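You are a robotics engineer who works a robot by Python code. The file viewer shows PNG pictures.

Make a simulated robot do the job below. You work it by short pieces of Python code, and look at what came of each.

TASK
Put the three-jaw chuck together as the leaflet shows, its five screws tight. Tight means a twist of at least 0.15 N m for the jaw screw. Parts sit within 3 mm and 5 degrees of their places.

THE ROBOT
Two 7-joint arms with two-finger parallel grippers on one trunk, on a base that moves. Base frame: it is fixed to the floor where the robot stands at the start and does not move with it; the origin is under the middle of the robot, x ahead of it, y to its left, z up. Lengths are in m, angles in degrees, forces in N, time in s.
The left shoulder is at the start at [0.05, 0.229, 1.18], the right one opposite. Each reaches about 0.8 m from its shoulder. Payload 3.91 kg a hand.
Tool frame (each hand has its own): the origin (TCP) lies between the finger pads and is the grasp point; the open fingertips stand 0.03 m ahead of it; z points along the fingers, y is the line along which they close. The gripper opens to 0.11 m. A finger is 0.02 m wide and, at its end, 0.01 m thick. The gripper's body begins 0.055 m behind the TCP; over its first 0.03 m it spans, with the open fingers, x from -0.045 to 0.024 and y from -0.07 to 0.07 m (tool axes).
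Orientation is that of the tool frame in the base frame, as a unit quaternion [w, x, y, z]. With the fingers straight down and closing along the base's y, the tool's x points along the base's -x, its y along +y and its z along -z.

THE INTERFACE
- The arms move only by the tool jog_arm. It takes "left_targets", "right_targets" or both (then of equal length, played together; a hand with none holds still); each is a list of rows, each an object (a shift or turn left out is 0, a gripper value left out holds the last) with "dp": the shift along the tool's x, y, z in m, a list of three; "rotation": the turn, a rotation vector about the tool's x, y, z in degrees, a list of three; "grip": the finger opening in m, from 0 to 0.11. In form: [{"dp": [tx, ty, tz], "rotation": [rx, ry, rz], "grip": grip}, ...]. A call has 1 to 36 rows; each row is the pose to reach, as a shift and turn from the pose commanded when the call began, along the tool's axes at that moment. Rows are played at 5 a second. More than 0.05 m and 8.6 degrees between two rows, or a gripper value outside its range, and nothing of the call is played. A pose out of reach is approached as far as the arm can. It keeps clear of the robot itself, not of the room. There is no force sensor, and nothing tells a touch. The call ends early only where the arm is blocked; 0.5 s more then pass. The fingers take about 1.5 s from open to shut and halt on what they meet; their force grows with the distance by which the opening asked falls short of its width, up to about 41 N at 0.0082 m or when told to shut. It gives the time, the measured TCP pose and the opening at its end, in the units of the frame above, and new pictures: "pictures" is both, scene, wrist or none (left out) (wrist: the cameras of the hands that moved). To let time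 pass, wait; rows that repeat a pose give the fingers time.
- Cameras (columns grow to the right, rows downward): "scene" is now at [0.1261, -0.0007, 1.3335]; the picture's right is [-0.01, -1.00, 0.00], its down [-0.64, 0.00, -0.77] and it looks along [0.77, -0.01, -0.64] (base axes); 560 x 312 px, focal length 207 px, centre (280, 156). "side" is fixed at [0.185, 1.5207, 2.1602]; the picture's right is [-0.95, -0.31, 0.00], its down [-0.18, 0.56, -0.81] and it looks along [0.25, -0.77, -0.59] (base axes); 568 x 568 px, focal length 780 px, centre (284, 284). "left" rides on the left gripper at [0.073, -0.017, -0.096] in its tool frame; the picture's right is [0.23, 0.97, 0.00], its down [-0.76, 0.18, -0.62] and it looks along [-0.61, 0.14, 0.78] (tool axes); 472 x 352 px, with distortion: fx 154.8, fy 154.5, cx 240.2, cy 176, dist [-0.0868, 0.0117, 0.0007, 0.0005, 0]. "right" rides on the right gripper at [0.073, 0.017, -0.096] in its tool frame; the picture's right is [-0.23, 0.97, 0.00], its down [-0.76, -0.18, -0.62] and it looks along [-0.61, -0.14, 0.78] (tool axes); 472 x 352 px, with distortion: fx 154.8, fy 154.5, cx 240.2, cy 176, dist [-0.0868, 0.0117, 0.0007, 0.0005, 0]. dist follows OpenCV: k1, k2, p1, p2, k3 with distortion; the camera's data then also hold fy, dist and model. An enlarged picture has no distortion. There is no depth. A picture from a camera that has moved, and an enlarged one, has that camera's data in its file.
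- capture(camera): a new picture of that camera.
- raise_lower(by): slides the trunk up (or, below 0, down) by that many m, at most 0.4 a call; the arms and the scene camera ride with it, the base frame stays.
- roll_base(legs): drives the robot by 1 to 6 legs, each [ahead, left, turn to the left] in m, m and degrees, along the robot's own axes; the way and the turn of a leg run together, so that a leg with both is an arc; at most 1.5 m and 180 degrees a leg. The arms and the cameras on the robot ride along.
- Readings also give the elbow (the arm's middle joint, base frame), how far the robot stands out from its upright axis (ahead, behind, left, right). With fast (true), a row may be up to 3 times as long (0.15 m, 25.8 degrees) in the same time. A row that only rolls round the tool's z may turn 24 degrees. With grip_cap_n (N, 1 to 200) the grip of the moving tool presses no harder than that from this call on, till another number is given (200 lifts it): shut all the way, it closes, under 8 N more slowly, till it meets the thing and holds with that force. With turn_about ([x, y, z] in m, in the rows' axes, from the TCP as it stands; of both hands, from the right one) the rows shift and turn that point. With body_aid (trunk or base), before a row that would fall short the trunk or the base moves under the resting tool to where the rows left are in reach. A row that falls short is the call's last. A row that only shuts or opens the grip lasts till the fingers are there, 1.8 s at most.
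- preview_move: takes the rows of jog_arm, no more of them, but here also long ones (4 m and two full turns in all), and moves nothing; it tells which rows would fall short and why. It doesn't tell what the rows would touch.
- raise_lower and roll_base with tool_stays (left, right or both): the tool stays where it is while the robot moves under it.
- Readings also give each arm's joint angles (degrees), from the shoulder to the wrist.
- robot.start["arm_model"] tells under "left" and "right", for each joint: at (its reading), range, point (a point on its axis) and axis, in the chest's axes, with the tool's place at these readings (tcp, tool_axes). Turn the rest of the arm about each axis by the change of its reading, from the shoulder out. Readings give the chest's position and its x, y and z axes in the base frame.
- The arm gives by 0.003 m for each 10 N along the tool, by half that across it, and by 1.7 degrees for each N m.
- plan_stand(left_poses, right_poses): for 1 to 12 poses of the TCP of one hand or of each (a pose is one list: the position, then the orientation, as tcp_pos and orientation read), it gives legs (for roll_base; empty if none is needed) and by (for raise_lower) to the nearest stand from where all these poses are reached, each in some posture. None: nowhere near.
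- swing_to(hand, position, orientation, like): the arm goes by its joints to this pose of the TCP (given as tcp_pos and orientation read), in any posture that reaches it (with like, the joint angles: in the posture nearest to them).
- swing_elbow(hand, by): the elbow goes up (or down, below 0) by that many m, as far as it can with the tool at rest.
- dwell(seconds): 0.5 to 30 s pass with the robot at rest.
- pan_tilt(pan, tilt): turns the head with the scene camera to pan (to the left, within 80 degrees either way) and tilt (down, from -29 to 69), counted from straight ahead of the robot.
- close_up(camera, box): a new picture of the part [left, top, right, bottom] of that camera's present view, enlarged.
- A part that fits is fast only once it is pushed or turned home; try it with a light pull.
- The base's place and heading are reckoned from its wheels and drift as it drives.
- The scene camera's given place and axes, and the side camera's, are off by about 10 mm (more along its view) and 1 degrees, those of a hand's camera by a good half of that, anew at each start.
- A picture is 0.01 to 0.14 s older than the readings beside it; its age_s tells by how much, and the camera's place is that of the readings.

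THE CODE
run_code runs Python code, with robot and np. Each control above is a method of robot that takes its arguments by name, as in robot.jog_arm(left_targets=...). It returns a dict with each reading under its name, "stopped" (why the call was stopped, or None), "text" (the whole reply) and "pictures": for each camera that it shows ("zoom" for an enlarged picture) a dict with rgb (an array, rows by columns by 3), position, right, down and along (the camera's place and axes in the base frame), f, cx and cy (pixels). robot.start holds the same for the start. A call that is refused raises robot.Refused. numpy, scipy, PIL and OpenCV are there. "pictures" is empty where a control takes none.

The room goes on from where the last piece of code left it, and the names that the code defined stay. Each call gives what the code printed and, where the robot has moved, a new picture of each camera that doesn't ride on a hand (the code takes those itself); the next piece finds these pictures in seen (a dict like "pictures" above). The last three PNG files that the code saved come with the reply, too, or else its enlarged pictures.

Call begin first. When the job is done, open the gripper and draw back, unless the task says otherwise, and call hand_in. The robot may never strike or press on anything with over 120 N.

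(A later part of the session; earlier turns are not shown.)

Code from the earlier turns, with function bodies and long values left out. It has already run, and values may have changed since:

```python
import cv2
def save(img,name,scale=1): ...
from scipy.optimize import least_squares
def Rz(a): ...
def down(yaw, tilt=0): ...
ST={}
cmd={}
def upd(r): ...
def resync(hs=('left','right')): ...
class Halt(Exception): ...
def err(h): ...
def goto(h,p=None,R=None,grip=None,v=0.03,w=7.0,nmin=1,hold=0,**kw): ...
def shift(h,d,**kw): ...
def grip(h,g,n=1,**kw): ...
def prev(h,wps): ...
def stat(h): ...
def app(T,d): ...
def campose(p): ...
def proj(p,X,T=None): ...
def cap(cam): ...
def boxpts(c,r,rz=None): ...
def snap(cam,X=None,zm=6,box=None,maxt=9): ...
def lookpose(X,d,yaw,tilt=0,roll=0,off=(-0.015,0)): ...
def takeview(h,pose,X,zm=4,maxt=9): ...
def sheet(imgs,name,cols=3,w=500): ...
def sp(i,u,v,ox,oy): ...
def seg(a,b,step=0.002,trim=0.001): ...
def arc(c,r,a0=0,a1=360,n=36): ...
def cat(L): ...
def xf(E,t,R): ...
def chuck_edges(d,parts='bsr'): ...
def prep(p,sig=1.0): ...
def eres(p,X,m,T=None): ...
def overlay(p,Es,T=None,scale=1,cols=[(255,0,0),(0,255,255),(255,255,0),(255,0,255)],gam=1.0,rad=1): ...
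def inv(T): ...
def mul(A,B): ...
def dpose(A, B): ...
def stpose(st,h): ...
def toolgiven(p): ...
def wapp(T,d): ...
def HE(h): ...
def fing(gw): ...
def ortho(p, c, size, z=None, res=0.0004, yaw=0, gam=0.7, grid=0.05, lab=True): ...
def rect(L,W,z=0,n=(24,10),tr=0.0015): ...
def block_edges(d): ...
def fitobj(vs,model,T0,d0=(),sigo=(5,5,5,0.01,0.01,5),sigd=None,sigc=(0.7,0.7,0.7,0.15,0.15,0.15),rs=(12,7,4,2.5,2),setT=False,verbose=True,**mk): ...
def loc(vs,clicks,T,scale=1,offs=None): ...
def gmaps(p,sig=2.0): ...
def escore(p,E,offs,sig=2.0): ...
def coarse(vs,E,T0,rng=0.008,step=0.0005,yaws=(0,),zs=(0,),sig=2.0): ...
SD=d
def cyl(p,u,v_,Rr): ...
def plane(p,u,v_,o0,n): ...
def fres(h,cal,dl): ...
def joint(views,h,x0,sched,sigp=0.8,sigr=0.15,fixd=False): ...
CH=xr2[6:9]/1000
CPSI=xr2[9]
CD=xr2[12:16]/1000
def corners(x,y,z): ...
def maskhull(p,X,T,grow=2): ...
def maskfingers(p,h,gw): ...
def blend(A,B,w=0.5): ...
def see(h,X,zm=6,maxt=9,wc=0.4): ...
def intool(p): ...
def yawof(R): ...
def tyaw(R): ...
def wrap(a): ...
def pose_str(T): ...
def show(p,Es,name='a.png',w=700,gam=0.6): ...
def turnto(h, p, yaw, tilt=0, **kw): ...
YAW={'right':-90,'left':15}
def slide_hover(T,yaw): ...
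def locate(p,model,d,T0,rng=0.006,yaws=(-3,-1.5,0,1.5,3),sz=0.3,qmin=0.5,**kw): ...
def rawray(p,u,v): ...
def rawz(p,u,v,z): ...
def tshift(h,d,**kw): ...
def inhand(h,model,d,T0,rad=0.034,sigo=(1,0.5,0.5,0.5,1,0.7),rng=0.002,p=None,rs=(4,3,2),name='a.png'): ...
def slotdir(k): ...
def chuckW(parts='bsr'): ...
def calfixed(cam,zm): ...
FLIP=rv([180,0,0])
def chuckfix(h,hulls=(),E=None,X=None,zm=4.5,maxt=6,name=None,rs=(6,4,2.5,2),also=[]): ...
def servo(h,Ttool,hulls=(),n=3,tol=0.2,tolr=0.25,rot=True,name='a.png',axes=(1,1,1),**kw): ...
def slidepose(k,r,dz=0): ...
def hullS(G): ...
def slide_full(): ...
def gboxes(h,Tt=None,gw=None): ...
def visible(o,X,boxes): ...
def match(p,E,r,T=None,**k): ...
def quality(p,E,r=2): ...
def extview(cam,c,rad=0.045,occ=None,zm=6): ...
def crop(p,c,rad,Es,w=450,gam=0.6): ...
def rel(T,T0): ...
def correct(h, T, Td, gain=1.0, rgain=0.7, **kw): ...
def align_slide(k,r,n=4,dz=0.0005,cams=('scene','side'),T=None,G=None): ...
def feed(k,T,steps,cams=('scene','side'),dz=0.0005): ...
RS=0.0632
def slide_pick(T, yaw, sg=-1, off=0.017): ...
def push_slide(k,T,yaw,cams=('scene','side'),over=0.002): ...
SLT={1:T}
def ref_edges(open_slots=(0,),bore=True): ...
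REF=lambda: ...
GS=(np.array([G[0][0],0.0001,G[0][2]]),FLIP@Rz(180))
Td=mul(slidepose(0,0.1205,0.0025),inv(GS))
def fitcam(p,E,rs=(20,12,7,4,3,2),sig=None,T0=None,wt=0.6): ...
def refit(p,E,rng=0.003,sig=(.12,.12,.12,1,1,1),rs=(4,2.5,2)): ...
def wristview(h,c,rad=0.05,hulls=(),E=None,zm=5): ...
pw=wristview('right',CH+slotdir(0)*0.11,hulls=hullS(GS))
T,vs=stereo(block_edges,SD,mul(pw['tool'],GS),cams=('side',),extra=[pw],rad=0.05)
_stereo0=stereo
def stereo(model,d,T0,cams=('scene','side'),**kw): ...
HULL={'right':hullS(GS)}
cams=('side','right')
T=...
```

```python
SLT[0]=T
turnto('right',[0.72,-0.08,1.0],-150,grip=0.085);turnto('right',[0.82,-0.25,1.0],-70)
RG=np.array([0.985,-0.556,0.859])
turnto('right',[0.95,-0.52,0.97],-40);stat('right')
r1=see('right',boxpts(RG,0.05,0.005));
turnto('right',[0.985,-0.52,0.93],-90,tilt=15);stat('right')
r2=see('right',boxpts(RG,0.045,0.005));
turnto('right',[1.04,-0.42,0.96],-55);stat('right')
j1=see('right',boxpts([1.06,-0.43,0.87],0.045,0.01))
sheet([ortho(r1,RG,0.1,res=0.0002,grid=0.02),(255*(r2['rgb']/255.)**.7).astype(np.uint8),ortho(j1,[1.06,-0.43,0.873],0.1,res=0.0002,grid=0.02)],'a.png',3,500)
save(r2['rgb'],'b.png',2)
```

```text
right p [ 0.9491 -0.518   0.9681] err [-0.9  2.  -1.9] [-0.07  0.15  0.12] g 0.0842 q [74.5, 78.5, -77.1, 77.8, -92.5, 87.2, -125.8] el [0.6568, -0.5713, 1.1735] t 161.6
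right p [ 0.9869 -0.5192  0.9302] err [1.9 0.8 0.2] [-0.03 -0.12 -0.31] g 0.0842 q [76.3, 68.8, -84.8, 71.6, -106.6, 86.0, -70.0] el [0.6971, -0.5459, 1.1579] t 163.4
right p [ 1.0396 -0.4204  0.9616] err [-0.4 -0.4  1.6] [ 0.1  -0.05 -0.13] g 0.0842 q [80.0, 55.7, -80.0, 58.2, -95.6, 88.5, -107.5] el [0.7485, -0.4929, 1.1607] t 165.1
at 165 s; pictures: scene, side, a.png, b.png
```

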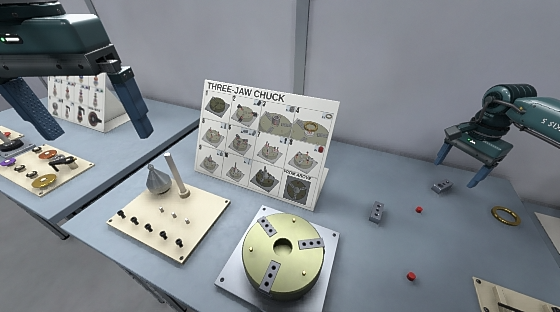

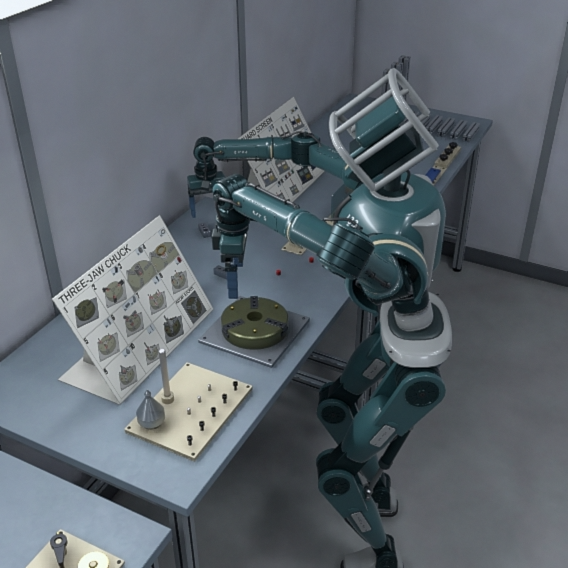

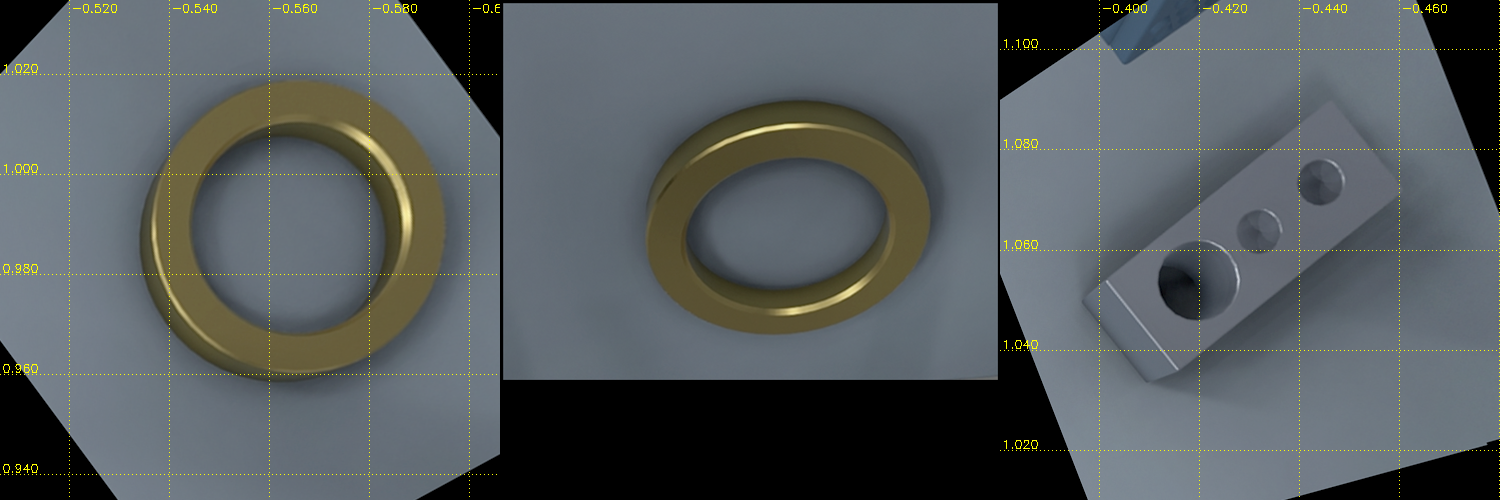

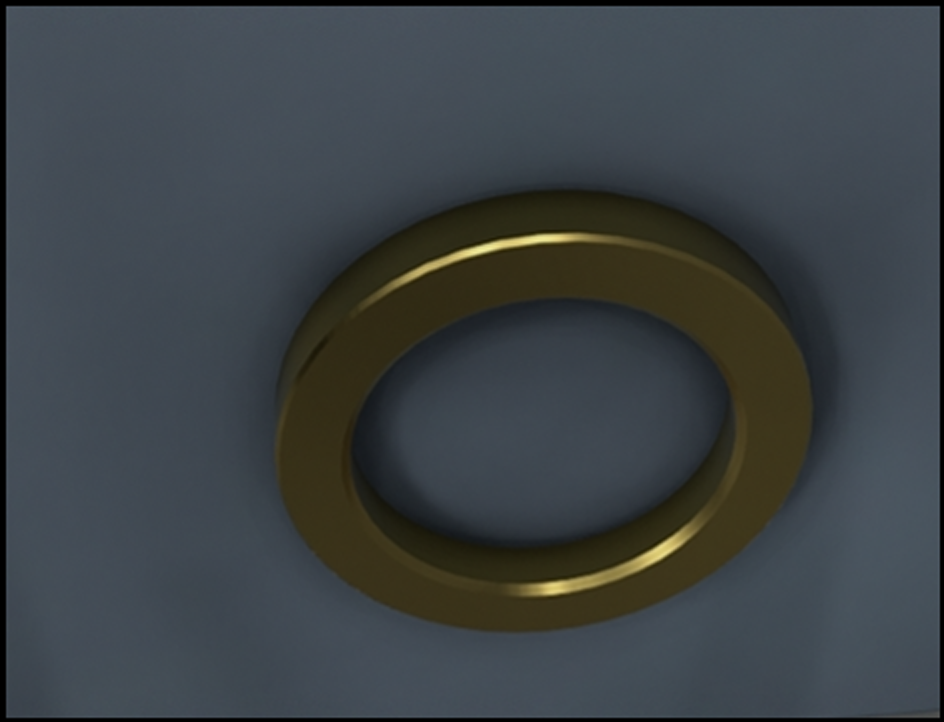

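```python
from matplotlib.path import Path as _P
```

```text
Traceback (most recent call last):
  File "code43", line 1, in <module>
    from matplotlib.path import Path as _P
ModuleNotFoundError: No module named 'matplotlib'
at 165 s; pictures: none, as the robot has not moved
```

```python
def inpoly(P_,r,z):
    ins=np.zeros(r.shape,bool)
    for (r0,z0),(r1,z1) in zip(P_,np.roll(P_,-1,0)):
        if z0!=z1: ins^=((z0>z)!=(z1>z))&(r<(r1-r0)*(z-z0)/(z1-z0)+r0)
    return ins
def rev_select(P_,o,crease=(),step=0.0012):
    # P_: closed (r,z) polygon, counter-clockwise. returns list of (i,j,t,angle,kind)
    P_=np.array(P_,float);n=len(P_);out=[]
    D=np.roll(P_,-1,0)-P_;N=np.stack([D[:,1],-D[:,0]],1)/(np.linalg.norm(D,axis=1)[:,None]+1e-12)
    ro,ao=np.hypot(o[0],o[1]),np.arctan2(o[1],o[0])
    def front(i,a,pt): return N[i,0]*(ro*np.cos(a-ao)-pt[0])+N[i,1]*(o[2]-pt[1])
    for i in range(n):
        r,z=P_[i]
        if r>1e-4:
            m=int(np.clip(2*np.pi*r/step,24,90));a=np.arange(m)*2*np.pi/m
            f0,f1=front(i-1,a,P_[i])>0,front(i,a,P_[i])>0
            cvx=D[i-1,0]*D[i,1]-D[i-1,1]*D[i,0]>0
            sel=((f0!=f1)&cvx)|((f0&f1)&(i in crease))
            out+=[(i,i,0,x,0) for x in a[sel]]
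        L=np.linalg.norm(D[i]);j=(i+1)%n
        if N[i,0]>0.05 and L>0.001:
            c=(r-N[i,1]*(o[2]-z)/N[i,0])/ro
            if abs(c)<1:
                m=int(np.clip(L/step,1,25))
                out+=[(i,j,t,ao+s*np.arccos(c),1) for s in(-1,1) for t in (np.arange(m)+.5)/m]
    S=np.array(out);X=rev_pts(P_,S)[0];d=o-X;d/=np.linalg.norm(d,axis=1)[:,None]
    ext=np.hypot(2*P_[:,0].max(),np.ptp(P_[:,1]));s=np.linspace(0.0005,ext,120)
    Y=X[:,None]+s[None,:,None]*d[:,None];rr=np.hypot(Y[...,0],Y[...,1])
    hid=(inpoly(P_,rr+6e-5,Y[...,2])&inpoly(P_,np.maximum(rr-6e-5,1e-6),Y[...,2])).any(1)
    return S[~hid]
def rev_pts(P_,S):
    P_=np.array(P_,float);i,j=S[:,0].astype(int),S[:,1].astype(int);pt=P_[i]+(P_[j]-P_[i])*S[:,2:3];a=S[:,3];c,s=np.cos(a),np.sin(a)
    X=np.stack([pt[:,0]*c,pt[:,0]*s,pt[:,1]],1);D=P_[j]-P_[i]
    Tn=np.where(S[:,4:5]>0,np.stack([D[:,0]*c,D[:,0]*s,D[:,1]],1),np.stack([-s,c,0*s],1));return X,Tn/np.linalg.norm(Tn,axis=1)[:,None]
class Rev:
    def __init__(s,prof,d,crease=(),zmin=-9,step=0.0012): s.prof=prof;s.d=np.array(d,float);s.crease=crease;s.zmin=zmin;s.step=step
    def sel(s,T,o,d=None):
        P_=np.array(s.prof(s.d if d is None else d));S=rev_select(P_,(o-T[0])@T[1],s.crease,s.step);return S[rev_pts(P_,S)[0][:,2]>s.zmin]
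    def E(s,T,p,d=None): return xf(rev_pts(s.prof(s.d if d is None else d),s.sel(T,campose(p)[0],d)),*T)
def revcoarse(vs,M,T0,rng=0.006,step=0.0004,zs=(0,),sig=1.5):
    g=np.arange(-rng,rng+1e-9,step);best=(-1,);Es=[M.E(T0,v) for v in vs]
    for k,v in enumerate(vs):
        if v.get('occ'): ok=visible(campose(v)[0],Es[k][0],v['occ']);Es[k]=(Es[k][0][ok],Es[k][1][ok])
    for dz in zs:
        offs=np.array([[a,b,dz] for a in g for b in g]);sc=sum(escore(v,E,offs,sig) for v,E in zip(vs,Es) if len(E[0])>3)/len(vs);k=sc.argmax()
        if sc[k]>best[0]: best=(sc[k],offs[k])
    print('  coarse',round(float(best[0]),2),np.round(best[1]*1000,1));return T0[0]+best[1],T0[1]
def revfit(vs,M,T0,sigo=(2,2,2,0.01,0.01,0.01),sigd=None,sigc=[0.01]*6,rs=(5,3,2),verbose=True,Tp=None):
    d0=M.d;nd=len(d0);N=len(vs);T_=[campose(v) for v in vs]
    sg=np.r_[sigo,np.ones(nd)*(1e-3 if sigd is None else np.array(sigd)),np.tile(sigc,N)];free=sg>0.011
    def full(y):
        z=np.zeros(len(sg));z[free]=y*sg[free];return z
    def parts(y):
        x=full(y);return wapp(T0,x[:6]),d0+x[6:6+nd]/1000,[wapp(T_[i],x[6+nd+6*i:12+nd+6*i]) for i in range(N)]
    y=np.zeros(free.sum())
    for r in rs:
        T,d,Cs=parts(y);Ss=[M.sel(T,C[0],d) for C in Cs];ms=[match(v,xf(rev_pts(M.prof(d),S),*T),r,C) for v,S,C in zip(vs,Ss,Cs)]
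        def res(y):
            T,d,Cs=parts(y);P_=M.prof(d);return [eres(v,rev_pts(P_,S)[0]@T[1].T+T[0],m,C) for v,S,m,C in zip(vs,Ss,ms,Cs)]
        def f(y):
            e=np.concatenate(res(y));s=max(0.4,r/4);return np.r_[np.sign(e)*np.sqrt(np.log1p((e/s)**2)),y]
        y=least_squares(f,y,max_nfev=15).x
    T,d,Cs=parts(y);es=res(y)
    if verbose: print('  rev good/n',['%d/%d'%((abs(e)<0.8).sum(),len(S)) for e,S in zip(es,Ss)],'d',np.round(full(y)[:6],2),'' if sigd is None else np.round(d*1000,2))
    revfit.good=[int((abs(e)<0.8).sum()) for e in es];revfit.cams=Cs
    return T,d
def tube(d):
    ro,ri,h,co,ci=d
    return [(ri+ci,-h),(ro-co,-h),(ro,-h+co),(ro,-co),(ro-co,0),(ri+ci,0),(ri,-ci),(ri,-h+ci)]
RING=Rev(tube,[0.0292,0.0208,0.008,0.0007,0.001])
T=revcoarse([r1,r2],RING,(np.array([0.9893,-0.5655,0.860]),np.eye(3)),rng=0.004,zs=np.arange(-0.003,0.0031,0.001))
T,d=revfit([r1,r2],RING,T,sigd=[1,1,1.5,.3,.3],sigc=[.5,.5,.5,.1,.1,.1]);RING.d=d;TRING=T;print(T[0])
for v,C in zip([r1,r2],revfit.cams): v['T']=C
JSD=np.array([0.0575,0.0226,0.0158,0.0045,0.008])
TJ=coarse([j1],block_edges(JSD),(np.array([1.0635,-0.432,0.873]),Rz(128.5)),yaws=(-2,-1,0,1,2),rng=0.003)
TJ,d=fitobj([j1],block_edges,TJ,JSD,sigo=(3,3,.01,.01,.01,2),sigd=1,sigc=[.01]*6,rs=(5,3,2));print(pose_str(TJ),d*1000)
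sheet([crop(r1,T[0],0.035,[RING.E(T,r1)],500),crop(r2,T[0],0.035,[RING.E(T,r2)],500),crop(j1,TJ[0],0.035,[xf(block_edges(d),*TJ)],500)],'a.png')
```

```text
coarse 0.57 [ 1.6 -1.2 -3. ]
  rev good/n ['177/190', '180/189'] d [ 0.06 -0.21 -0.69  0.    0.    0.  ] [29.7  21.44  8.34  0.57  1.25]
[ 0.991  -0.5669  0.8563]
  coarse 0.6 [0.  0.5 0. ] 0
  fit n [105] / 116 med px [0.07] d [ 0.1  -0.24  0.    0.    0.    0.18]
p=[1063.6  -431.74  873.  ] yaw=128.68 tilt=[0. 0.] [59.1713 23.3985 15.6731  4.3976  7.8704]
at 165 s; pictures: a.png
```

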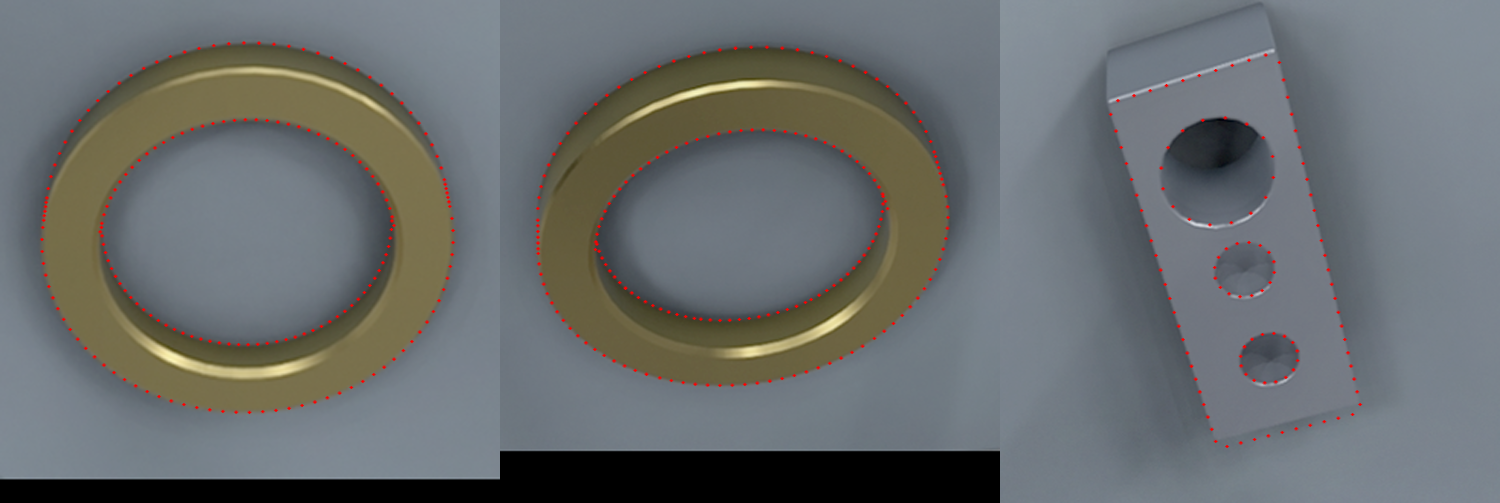

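```python
turnto('right',[1.05,-0.44,0.94],20);j2=see('right',boxpts(TJ[0],0.04,0.012));stat('right')
turnto('right',[1.05,-0.44,0.94],-140);j3=see('right',boxpts(TJ[0],0.04,0.012));stat('right')
turnto('right',[0.99,-0.567,0.925],-200);r3=see('right',boxpts(TRING[0],0.04,0.005));stat('right')
turnto('right',[0.99,-0.567,0.925],-20);r4=see('right',boxpts(TRING[0],0.04,0.005));stat('right')
vs=[r1,r2,r3,r4]
T=revcoarse(vs,RING,TRING,rng=0.003,zs=np.arange(-0.002,0.0051,0.001))
T,d=revfit(vs,RING,T,sigd=[1,1,1.5,.3,.3],sigc=[.6,.6,.6,.1,.1,.1]);RING.d=d;TRING=T;print(T[0])
vs=[j1,j2,j3];JSD=np.array([0.058,0.023,0.0158,0.0044,0.0079])
T=coarse(vs,block_edges(JSD),TJ,rng=0.003,zs=np.arange(-0.006,0.0031,0.001))
TJ,d=fitobj(vs,block_edges,T,JSD,sigo=(3,3,3,.01,.01,2),sigd=1,rs=(4,3,2),setT=True);print(pose_str(TJ),d*1000);JSD=d
sheet([crop(v,TJ[0]-[0,0,0.008],0.04,[xf(block_edges(d),*TJ),xf(rect(d[0],d[1],-0.02),*TJ)],500) for v in vs],'a.png')
```

```text
STOP: None |  ['right hand out of reach, approached as far as the arm can: row 9 (row 9: joint 7 at its end (1 is at the shoulder); short by 0.003 m and 7.0 degrees)']
Traceback (most recent call last):
  File "code45", line 1, in <module>
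    turnto('right',[1.05,-0.44,0.94],20);j2=see('right',boxpts(TJ[0],0.04,0.012));stat('right')
    ~~~~~~^^^^^^^^^^^^^^^^^^^^^^^^^^^^^^
  File "code24", line 33, in turnto
    r=play(h,ps,[g]*len(ps),**kw);YAW[h]=yaw;return r
  File "code9", line 36, in play
    if check: raise Halt(r['text'])
              ^^^^^^^^^^^^^^^^^^^^^
Halt: time: 167.3
left_tcp_pos: [0.6907, 0.2321, 1.2148]
left_orientation: [0.001, -0.135, 0.991, 0.0]
left_grip_width: 0.1099
left_joint angles: [-22.2, 135.3, 45.6, 107.4, 133.5, -89.6, 44.2]
left_elbow: [0.4201, 0.3647, 1.3932]
right_tcp_pos: [1.0477, -0.4361, 0.944]
right_orientation: [0.0, -0.05, 0.999, -0.002]
right_grip_width: 0.0842
right_joint angles: [83.9, 54.4, -89.4, 52.3, -90.3, 84.3, -172.5]
right_elbow: [0.7522, -0.486, 1.165]
right hand out of reach, approached as far as the arm can: row 9 (row 9: joint 7 at its end (1 is at the shoulder); short by 0.003 m and 7.0 degrees)
right joints allow a turn about the tool's z of: [340.0, 0.0]
trunk travel left (down, up): [-0.409, 0.094]
robot x, y, heading: [0.3903, -0.0991, 15.1]
stands out: [0.59, 0.295, 0.511, 0.56]
chest position: [0.3912, -0.0978, 1.1845]
chest axes: [[0.9643, 0.2647, 0.0001], [-0.2647, 0.9643, 0.0001], [0.0, -0.0001, 1.0]]
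head pan, tilt: [-0.4, 39.7]
at 167 s; pictures: scene, side
```

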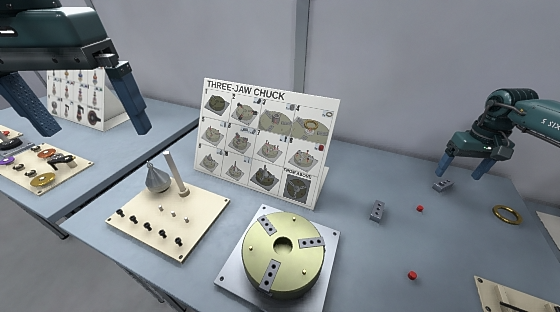

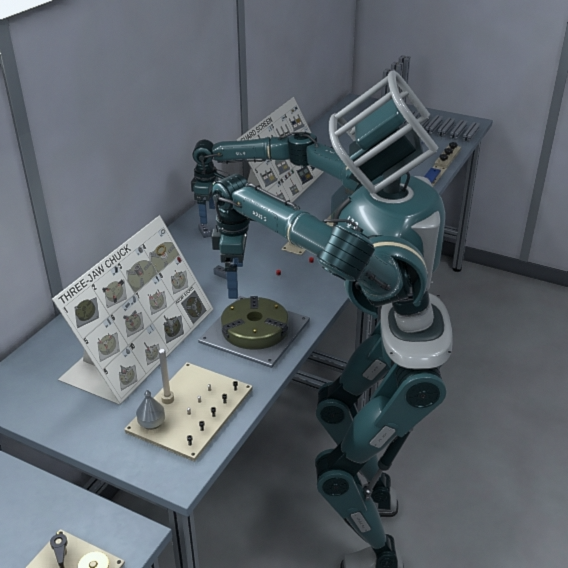

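```python
ERR={'right':[],'left':[]}
def logerr(h): ERR[h].append(np.r_[err(h)])
def trim(h,n=6):
    e=np.mean(ERR[h][-n:],0);cmd[h]=wapp(cmd[h],e);ERR[h].clear();print('trim',np.round(e,2))
YAW['right']=0
for y in(-5,-10,-15): turnto('right',[1.05+y*0.0005,-0.44,0.94],y);logerr('right')
print(np.round(ERR['right'],1));trim('right')
turnto('right',[1.05,-0.44,0.94],-5);j2=see('right',boxpts(TJ[0],0.04,0.012),wc=0.2);logerr('right')
turnto('right',[1.05,-0.44,0.94],-150);j3=see('right',boxpts(TJ[0],0.04,0.012),wc=0.2);logerr('right')
turnto('right',[0.99,-0.567,0.925],-200);r3=see('right',boxpts(TRING[0],0.04,0.005),wc=0.2);logerr('right')
turnto('right',[0.99,-0.567,0.925],-30);r4=see('right',boxpts(TRING[0],0.04,0.005),wc=0.2);logerr('right');stat('right')
print(np.round(ERR['right'],1));trim('right')
vs=[r1,r2,r3,r4]
T=revcoarse(vs,RING,TRING,rng=0.003,zs=np.arange(-0.002,0.0051,0.001))
T,d=revfit(vs,RING,T,sigd=[1,1,1.5,.3,.3],sigc=[.6,.6,.6,.1,.1,.1]);RING.d=d;TRING=T;print(T[0])
vs=[j1,j2,j3];JSD=np.array([0.058,0.023,0.0158,0.0044,0.0079])
T=coarse(vs,block_edges(JSD),TJ,rng=0.003,zs=np.arange(-0.006,0.0031,0.001))
TJ,d=fitobj(vs,block_edges,T,JSD,sigo=(3,3,3,.01,.01,2),sigd=1,rs=(4,3,2),setT=True);print(pose_str(TJ),d*1000);JSD=d
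sheet([crop(v,TJ[0]-[0,0,0.008],0.04,[xf(block_edges(d),*TJ),xf(rect(d[0],d[1],-0.02),*TJ)],500) for v in vs],'a.png')
```

```text
[[ 0.5 -1.   0.   0.3  0.1 -0. ]
 [-0.5  0.8  0.6  0.2  0.1  0. ]
 [ 0.1 -1.1 -0.8  0.2  0.1  0.1]]
trim [ 0.03 -0.43 -0.07  0.28  0.09  0.01]
right p [ 0.9875 -0.5664  0.9261] err [-2.5  0.6  1.1] [-0.14 -0.08 -0.02] g 0.0842 q [77.8, 70.2, -86.1, 55.3, -89.2, 81.5, -149.8] el [0.6952, -0.5472, 1.1592] t 181.7
[[-1.9  1.1  0.3  0.   0.   0.2]
 [-0.9  0.4  1.2 -0.2 -0.1  0. ]
 [-2.4  1.   1.4 -0.3 -0.3  0.1]
 [-2.5  0.6  1.1 -0.1 -0.1 -0. ]]
trim [-1.93  0.77  1.   -0.16 -0.11  0.07]
  coarse 0.68 [-0.2  1.   1. ]
  rev good/n ['176/188', '179/187', '143/188', '178/189'] d [-0.28 -0.21  0.07  0.    0.    0.  ] [29.58 21.36  8.51  0.76  1.33]
[ 0.9905 -0.5661  0.8574]
  coarse 0.61 [ 0.5 -1.  -3. ] 0
  fit n [92, 90, 98] / 116 med px [0.2, 0.27, 0.2] d [-0.32 -0.04 -0.07  0.    0.   -0.06]
p=[1063.77 -432.78  869.93] yaw=128.62 tilt=[0. 0.] [58.3277 23.5076 15.9334  4.516   8.1099]
at 182 s; pictures: scene, side, a.png
```

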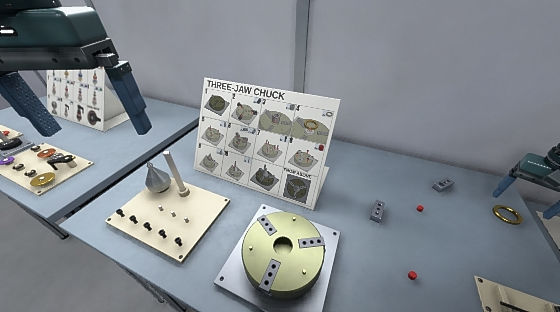

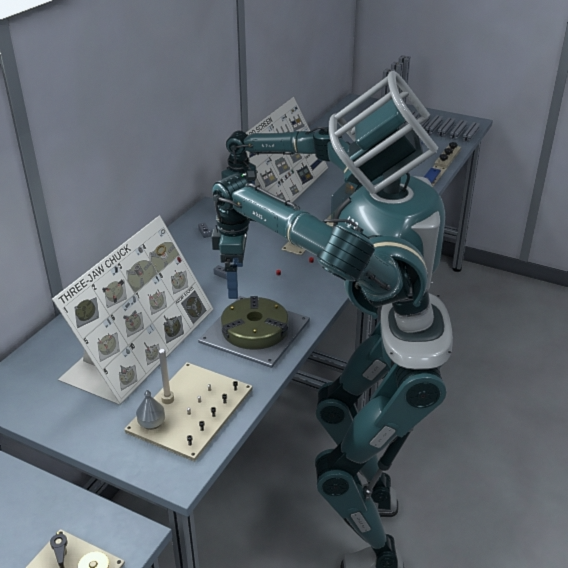

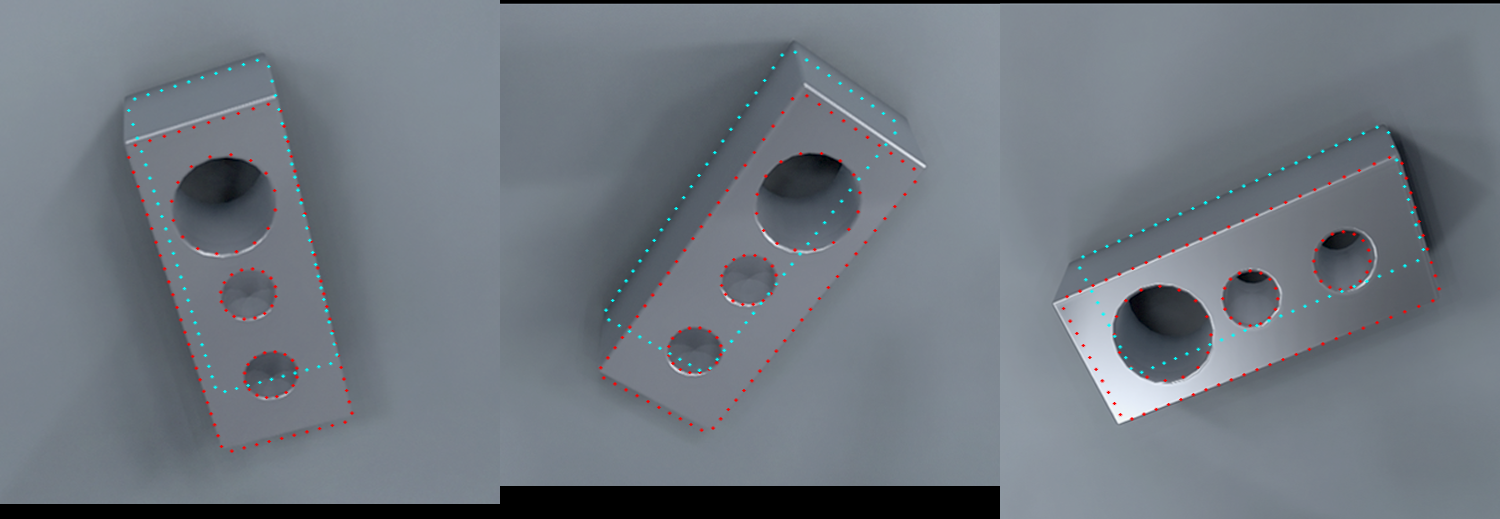

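```python
ZT=0.8495
turnto('right',[0.85,-0.42,1.0],-30);logerr('right');stat('right')
for yaw in(-30,-90,-150):
    print(yaw,prev('right',[(np.array([0.72,-0.38,0.99]),down(-30)),(np.array([0.61,-0.36,0.96]),down(yaw)),(np.array([0.61,-0.36,0.90]),down(yaw))]))
```

```text
right p [ 0.8497 -0.4199  1.0004] err [-0.3  0.1  0.4] [-0.28 -0.16 -0.13] g 0.0842 q [80.9, 88.8, -79.5, 113.5, -89.9, 91.3, -109.7] el [0.6057, -0.5943, 1.1823] t 183.7
-30 right hand would fall short: row 2, 3 (row 2: joint 4 at its end (1 is at the shoulder); short by 0.109 m and 0.0 degrees; the last pose is in reach with the trunk moved by -0.3 m; with body_aid the robot looks for a place from which the rows are in reach)
-90 right hand would fall short: row 2, 3 (row 2: joint 4 at its end (1 is at the shoulder); short by 0.109 m and 56.0 degrees; the last pose is in reach with the trunk moved by -0.3 m; with body_aid the robot looks for a place from which the rows are in reach)
-150 right hand would fall short: row 2, 3 (row 2: joint 4 at its end (1 is at the shoulder); short by 0.109 m and 112.0 degrees; the last pose is in reach with the trunk moved by -0.3 m; with body_aid the robot looks for a place from which the rows are in reach)
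at 184 s; pictures: scene, side
```

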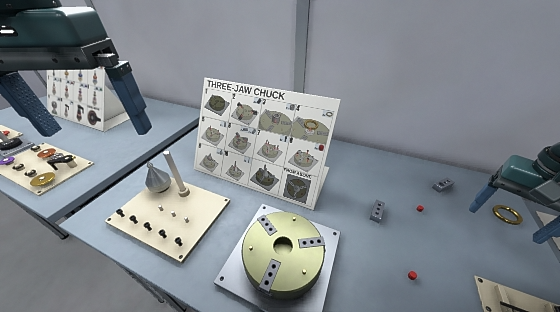

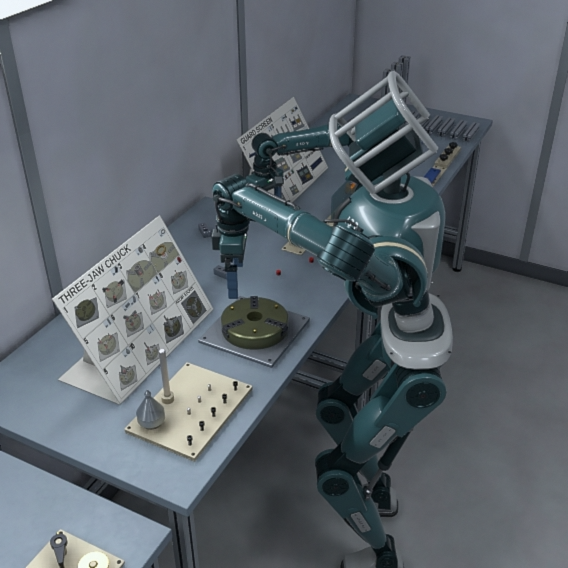

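```python
def revlocate(p,M,T,rng=0.006,sz=0.4,nmin=25,name=None):
    T=revcoarse([p],M,T,rng=rng);T,_=revfit([p],M,T,sigo=(2,2,sz,.01,.01,.01))
    if name or revfit.good[0]<nmin: show(p,[M.E(T,p)],name or 'fail.png',450)
    if revfit.good[0]<nmin: raise Halt('bad rev fit')
    return T
def rev_pick(h,M,T,yaw,ztip,gopen,rad,hover=0.02,lift=0.06,cap_n=None,nmin=25,rng=0.012,ztop=None,vlift=0.008):
    zh=(T[0][2] if ztop is None else ztop)+hover+0.03
    turnto(h,[*T[0][:2],max(cmd[h][0][2],zh)],yaw,grip=gopen);turnto(h,[*T[0][:2],zh],yaw,v=0.02);logerr(h)
    p=see(h,boxpts(T[0],rad+rng,0.008));T=revlocate(p,M,T,rng=rng,nmin=nmin,sz=0.01)
    turnto(h,[*T[0][:2],zh],yaw);turnto(h,[*T[0][:2],ztip+0.03],yaw,v=0.008);logerr(h)
    p=see(h,boxpts(T[0],rad+0.003,0.008));T=revlocate(p,M,T,rng=0.003,nmin=nmin*0.6,sz=0.01,name='a.png');G=mul(inv(p['tool']),T);print('in tool',np.round(G[0]*1000,2),'world',T[0])
    if np.hypot(*G[0][:2])>0.0005: tshift(h,[G[0][0],G[0][1],0],hold=1)
    print('grip',grip(h,0.0,2,**({} if cap_n is None else {'grip_cap_n':cap_n})))
    if lift:
        shift(h,[0,0,min(lift,0.02)],v=vlift)
        if lift>0.02: shift(h,[0,0,lift-0.02],hold=1)
    stat(h);return (np.array([0,0,G[0][2]]),FLIP),T
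def setdown(h,p,yaw,gopen,up=0.08):
    turnto(h,[p[0],p[1],cmd[h][0][2]],yaw);turnto(h,np.array(p)+[0,0,0.008],yaw,v=0.02);turnto(h,p,yaw,v=0.003)
    grip(h,gopen,2);shift(h,[0,0,up],v=0.02)
TRING=(np.array([0.9905,-0.5661,ZT+0.0085]),np.eye(3))
G,T=rev_pick('right',RING,TRING,-60,ZT+0.002,0.085,0.032)
if 0.055<ST['right_grip_width']<0.062: setdown('right',[0.85,-0.37,ZT+0.032],-60,0.08)
```

```text
coarse 0.68 [0.4 0.4 0. ]
  rev good/n ['180/189'] d [-0.18  0.    0.    0.    0.    0.  ] 
  coarse 0.67 [0.2 0.6 0. ]
  rev good/n ['170/188'] d [ 0.02 -0.03  0.    0.    0.    0.  ] 
in tool [ 1.73  0.74 23.39] world [ 0.9909 -0.5651  0.858 ]
grip 0.0577
right p [ 0.9922 -0.5649  0.941 ] err [ 1.7  -1.07 -0.5 ] [-0.21 -0.14 -0.1 ] g 0.0577 q [76.4, 70.0, -81.3, 55.4, -91.7, 83.9, -119.3] el [0.6927, -0.549, 1.1622] t 192.1
at 198 s; pictures: scene, side, a.png
```

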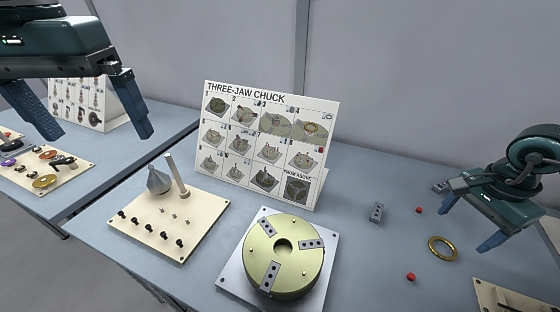

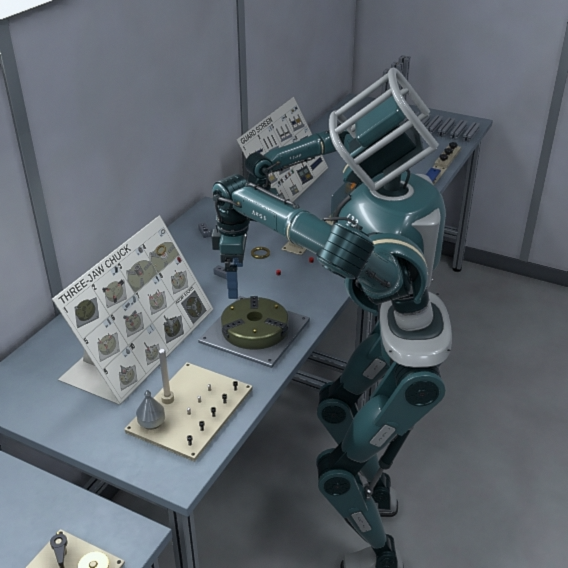

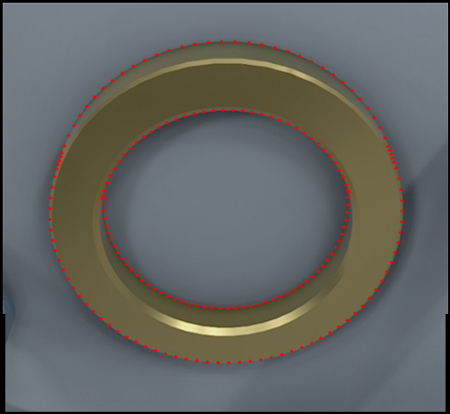

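```python
def jaw_pick(h,T,yaw,D,ztip=0.008,off=0.0,lift=0.07,gopen=0.046):
    def ax(yaw): return np.array([np.cos(np.radians(yaw+180)),np.sin(np.radians(yaw+180)),0])*off
    turnto(h,np.r_[(T[0]+ax(yaw))[:2],max(cmd[h][0][2],T[0][2]+0.06)],yaw,grip=gopen)
    turnto(h,T[0]+ax(yaw)+[0,0,0.05],yaw,v=0.02);logerr(h)
    p=see(h,boxpts(T[0],0.042,0.004));T=locate(p,block_edges,D,T,rng=0.012,qmin=0.4)
    yaw=yaw+((yawof(T[1])-yaw+90)%180-90)
    turnto(h,T[0]+ax(yaw)+[0,0,0.045],yaw)
    turnto(h,np.r_[(T[0]+ax(yaw))[:2],ZT+0.03+ztip],yaw,v=0.01);logerr(h)
    p=see(h,boxpts(T[0],0.036,0.004));T=locate(p,block_edges,D,T,rng=0.003,yaws=(-.5,0,.5),sz=0.7,qmin=0.4);G0=mul(inv(p['tool']),T);print('in tool',pose_str(G0))
    show(p,[xf(block_edges(D),*T)],'b.png',w=450)
    tshift(h,[G0[0][0]+off,G0[0][1],0]);print('grip',grip(h,0.0,2,grip_cap_n=200))
    shift(h,[0,0,0.015],v=0.008);shift(h,[0,0,lift-0.015],hold=1);stat(h)
    return (np.array([-off,0,G0[0][2]]),Rz(round(yawof(G0[1])/180)*180)@FLIP)
ZJ=0.8697
G=jaw_pick('right',(np.array([1.0638,-0.4328,ZJ]),TJ[1]),-51.4,JSD)
if 0.02<ST['right_grip_width']<0.026:
    shift('right',[0,0,0.01]);turnto('right',[0.88,-0.28,cmd['right'][0][2]],-80);setdown('right',[0.81,-0.215,ZT+0.0385],-99.7,0.045)
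    C1=np.array([0.953,-0.341,ZT+0.012]);cs=[]
    for yaw,tl in[(-100,0),(-190,0),(-20,15)]:
        if not cs: turnto('right',[*C1[:2],0.965],yaw)
        turnto('right',lookpose(C1,0.055,yaw,tl,off=(0,0))[0],yaw,tl);logerr('right');cs.append(see('right',boxpts(C1,0.02,0.01)))
    sheet([crop(v,C1-[0,0,0.005],0.018,[np.zeros((0,3))],400) for v in cs],'a.png',3,400);print(np.round(ERR['right'],1))
```

```text
coarse 0.53 [0.5 0.  0. ] 0
  fit n [78] / 116 med px [0.28] d [-0.03 -0.34  0.45  0.    0.    0.09]
  quality 0.54 of 116
  coarse 0.53 [-0.5  0.   0. ] 0
  fit n [91] / 116 med px [0.44] d [-0.13  0.26  1.03  0.    0.   -0.01]
  quality 0.66 of 116
in tool p=[ 1.26 -0.05 15.8 ] yaw=-0.22 tilt=[-0.04  0.03]
grip 0.0235
right p [ 1.0646 -0.4329  0.9576] err [ 1.16 -0.72  0.1 ] [-0.1  -0.21  0.11] g 0.0235 q [80.5, 49.7, -79.1, 44.8, -97.0, 88.0, -119.0] el [0.7651, -0.4621, 1.1612] t 206.1
[[-0.3  0.1  0.4 -0.3 -0.2 -0.1]
 [ 0.2  0.5 -1.8 -0.1 -0.2  0.3]
 [ 0.7 -1.9  0.2 -0.1 -0.2  0.3]
 [ 0.   0.4 -0.2 -0.  -0.1 -0.3]
 [ 0.4 -1.4 -0.7  0.   0.  -0.4]
 [ 1.7  0.4 -0.5  0.1 -0.2  0. ]
 [ 2.4  0.1 -1.  -0.1  0.  -0.1]
 [ 2.   0.3  0.5 -0.2 -0.1 -0.2]]
at 226 s; pictures: scene, side, b.png, a.png
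```

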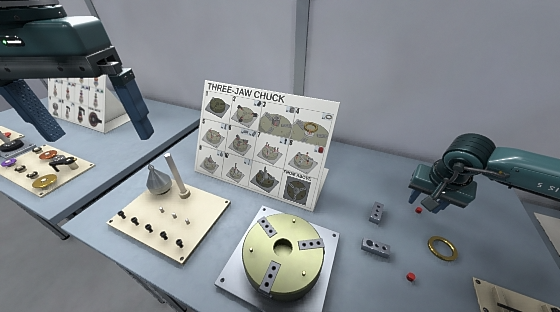

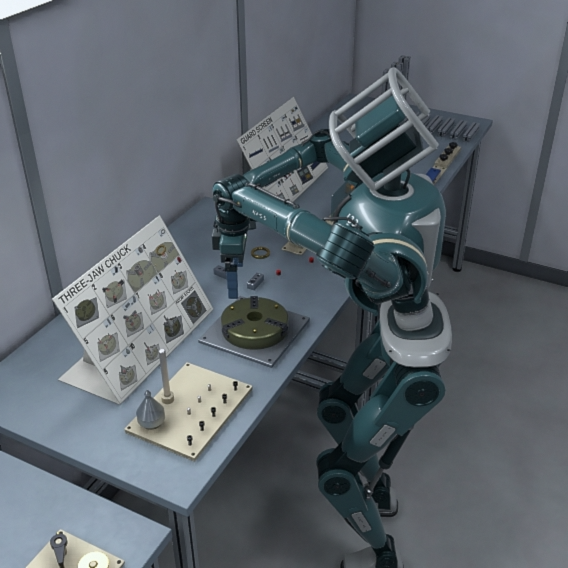

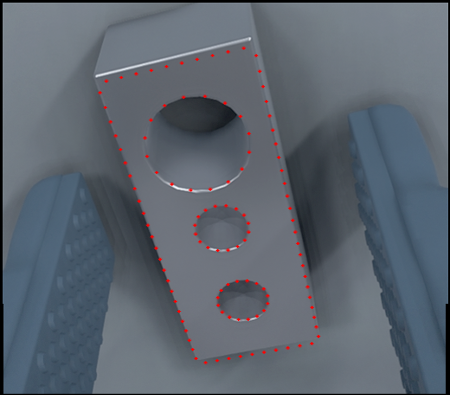

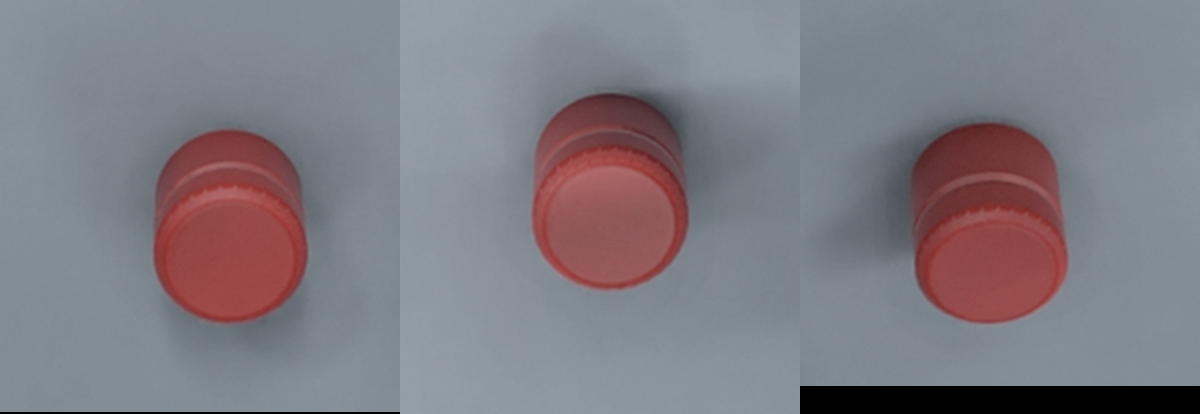

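```python
def rod_prof(d):
    r,h,ct,cb=d
    return [(0,-h),(r-cb,-h),(r,-h+cb),(r,-ct),(r-ct,0),(0,0)]
CAP=Rev(rod_prof,[0.0069,0.013,0.0009,0.0003],step=0.0008)
T=revcoarse(cs,CAP,(C1,np.eye(3)),rng=0.005,zs=np.arange(-0.003,0.0031,0.001))
T,d=revfit(cs,CAP,T,sigd=[1,2,.3,.2],sigc=[.6,.6,.6,.1,.1,.1]);CAP.d=d;print(T[0])
G,T=rev_pick('right',CAP,(np.r_[T[0][:2],ZT+d[1]],np.eye(3)),-60,ZT+0.004,0.035,0.009,cap_n=15,nmin=30,rng=0.006)
if 0.011<ST['right_grip_width']<0.016: setdown('right',[0.85,-0.29,ZT+0.0338],-60,0.032,up=0.12)
```

```text
coarse 0.82 [ 1.8 -2.2  1. ]
  rev good/n ['80/82', '80/82', '79/82'] d [-0.04  0.21  0.15  0.    0.    0.  ] [ 6.95 12.72  0.9   0.3 ]
[ 0.9548 -0.343   0.8627]
  coarse 0.84 [-0.4 -0.4  0. ]
  rev good/n ['78/82'] d [-0.09  0.13  0.    0.    0.    0.  ] 
  coarse 0.77 [0.2 0.2 0. ]
  rev good/n ['68/82'] d [-0.04  0.02  0.    0.    0.    0.  ] 
in tool [ 0.81 -0.06 21.29] world [ 0.9544 -0.343   0.8622]
grip 0.0133
right p [ 0.955  -0.3415  0.9435] err [ 1.18  1.09 -0.  ] [ 0.04 -0.16 -0.  ] g 0.0133 q [79.4, 64.0, -85.1, 90.1, -94.8, 85.2, -78.6] el [0.7185, -0.5247, 1.1606] t 234.1
at 240 s; pictures: scene, side, a.png
```

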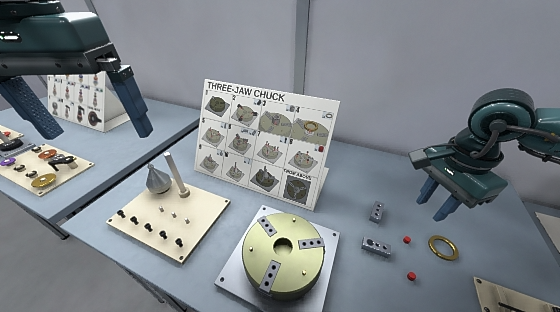

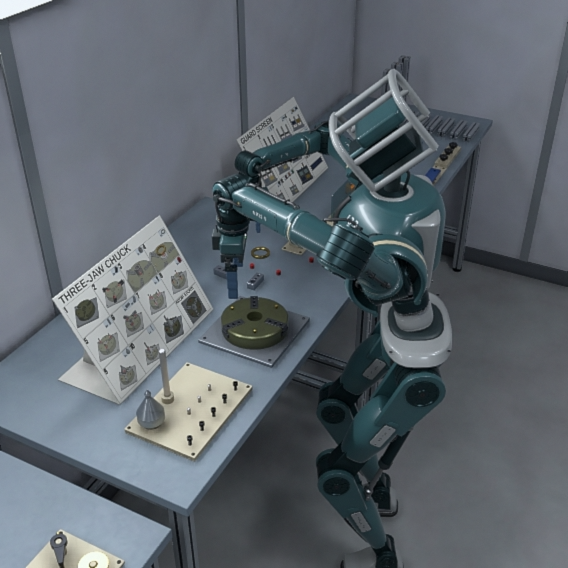

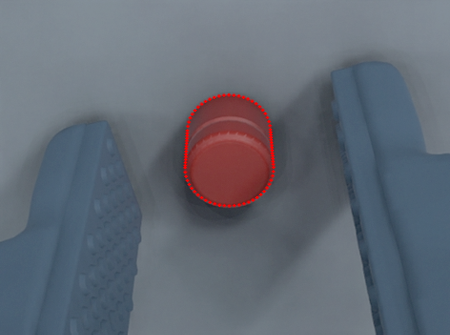

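```python
turnto('right',[0.78,-0.17,1.06],-60);stat('right')
pos=np.array([0.3903,-0.0991]);hd=15.3
def leg(dw,hd): return [float(x) for x in (Rz(-hd)[:2,:2]@np.array(dw))]
l1=leg([-0.075,0.04],hd);l2=leg([0.01,0.125],hd);l3=leg([0.031,-0.006],-9.7)
r=upd(robot.roll_base(legs=[l1+[0],l2+[0],[0,0,-25],l3+[0]]));print(r['text']);resync()
r=upd(robot.pan_tilt(pan=0,tilt=52))
```

```text
right p [ 0.7812 -0.1708  1.0596] err [ 1.2 -0.8 -0.4] [-0.11 -0.2  -0.  ] g 0.0323 q [90.6, 50.3, -78.8, 125.3, -83.1, 99.4, -29.0] el [0.7647, -0.4631, 1.1979] t 241.7
time: 246.2
left_tcp_pos: [0.768, 0.2321, 1.2146]
left_orientation: [-0.001, 0.087, 0.996, -0.001]
left_grip_width: 0.1099
left_joint angles: [-22.6, 135.0, 45.1, 108.5, 132.8, -88.5, 44.5]
left_elbow: [0.5816, 0.4675, 1.3983]
right_tcp_pos: [0.6765, -0.1701, 1.0584]
right_orientation: [0.001, 0.678, 0.735, -0.001]
right_grip_width: 0.0323
right_joint angles: [90.5, 50.3, -78.7, 125.3, -83.1, 99.4, -29.1]
right_elbow: [0.5358, -0.4313, 1.2005]
trunk travel left (down, up): [-0.412, 0.091]
robot x, y, heading: [0.3561, 0.0652, -10.0]
stands out: [0.425, 0.295, 0.512, 0.518]
chest position: [0.3563, 0.0634, 1.1929]
chest axes: [[0.9846, -0.1747, -0.0008], [0.1747, 0.9846, 0.0002], [0.0007, -0.0003, 1.0]]
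head pan, tilt: [-0.4, 39.7]
at 247 s; pictures: scene, side
```

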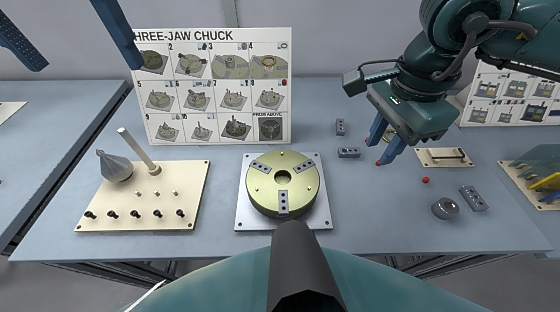

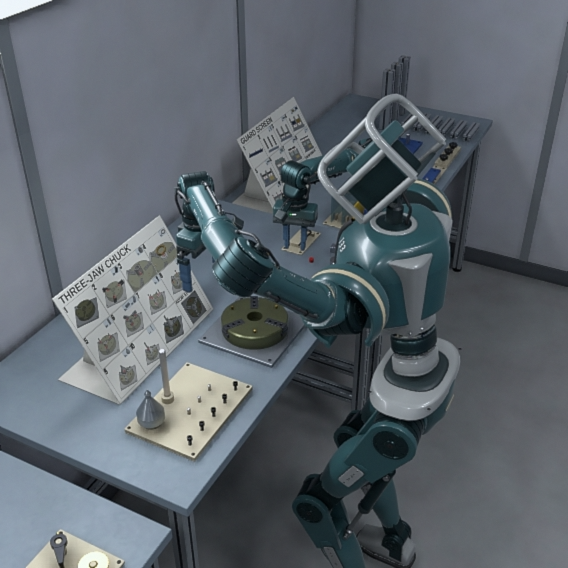

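```python
YAW['right']=tyaw(cmd['right'][1]);YAW['left']=tyaw(cmd['left'][1]);ERR['right'].clear()
CH_old=CH.copy();CPSI_old=CPSI
cvs=[]
for d_,yaw in[(0.10,-85),(0.09,-10),(0.11,50),(0.09,-140),(0.10,-200)]:
    turnto('right',lookpose(CH,d_,yaw)[0],yaw,grip=0.11);logerr('right')
    cvs.append(see('right',boxpts(CH,0.11,0.003),4.5,maxt=9,wc=0.0));stat('right')
print(np.round(ERR['right'],1))
def chuck_model(d=None):
    rb,ri,hw,rt=CD;L=[arc([0,0,0],rb,n=48)]
    for k in range(3):
        R=Rz(180+120*k);L.append(xf(arc([0,0,0],rt,12,108,40),0,R))
        L.append(xf(seg([ri,-hw,0],[ri,hw,0],10),0,R))
        L.append(xf(cat([arc([RS+j*SD[2],0,0.0003],SD[3],n=16) for j in(-1,0,1)]),0,R))
    return cat(L)
T=coarse(cvs,chuck_model(),(CH,Rz(CPSI)),rng=0.016,step=0.001,yaws=np.arange(-2,2.1,0.5))
T,_=fitobj(cvs,chuck_model,T,[],sigo=(3,3,1,.01,.01,1),rs=(6,4,2.5,2),setT=True,sigc=(.8,.8,.8,.12,.12,.12));print(pose_str(T))
sheet([overlay(v,[xf(chuck_model(),*T)],gam=.7) for v in cvs[:2]],'a.png',2,600)
```

```text
right p [0.7393 0.0093 1.0027] err [0.69 0.05 0.76] [-0.07 -0.25 -0.06] g 0.1103 q [86.0, 14.0, -85.6, 102.4, -93.4, 94.2, -16.9] el [0.6539, -0.2787, 1.1725] t 249.3
right p [ 0.7245 -0.0031  0.9921] err [-0.65 -0.01  0.16] [ 0.07 -0.47  0.02] g 0.1103 q [86.0, 17.3, -87.7, 107.1, -93.7, 92.1, -90.4] el [0.652, -0.2934, 1.1741] t 251.6
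right p [ 0.7309 -0.0172  1.0136] err [ 0.62 -0.02  1.66] [ 0.35 -0.21  0.31] g 0.1103 q [88.3, 19.4, -86.3, 106.9, -90.7, 93.2, -152.9] el [0.6443, -0.3067, 1.1822] t 253.6
right p [0.7514 0.0045 0.9926] err [-0.01  0.55  0.66] [ 0.16 -0.43  0.13] g 0.1103 q [84.4, 14.5, -86.3, 100.2, -95.3, 93.0, 35.2] el [0.6548, -0.2825, 1.1682] t 259.7
right p [ 0.7547 -0.0114  1.0026] err [ 0.68 -0.58  0.66] [ 0.21 -0.15 -0.28] g 0.1103 q [83.9, 16.8, -83.6, 100.9, -95.0, 95.3, 93.7] el [0.6471, -0.2922, 1.1654] t 261.8
[[ 0.7  0.   0.8 -0.1 -0.2 -0.1]
 [-0.6 -0.   0.2  0.1 -0.5  0. ]
 [ 0.6 -0.   1.7  0.4 -0.2  0.3]
 [-0.   0.6  0.7  0.2 -0.4  0.1]
 [ 0.7 -0.6  0.7  0.2 -0.2 -0.3]]
  coarse 0.78 [ 0. -4.  0.] -0.5
  fit n [330, 320, 330, 306, 325] / 342 med px [0.16, 0.32, 0.32, 0.19, 0.2] d [-0.06 -0.11  0.04  0.    0.    0.11]
p=[739.86  -9.8  901.98] yaw=-10.12 tilt=[0. 0.]
at 262 s; pictures: scene, side, a.png
```

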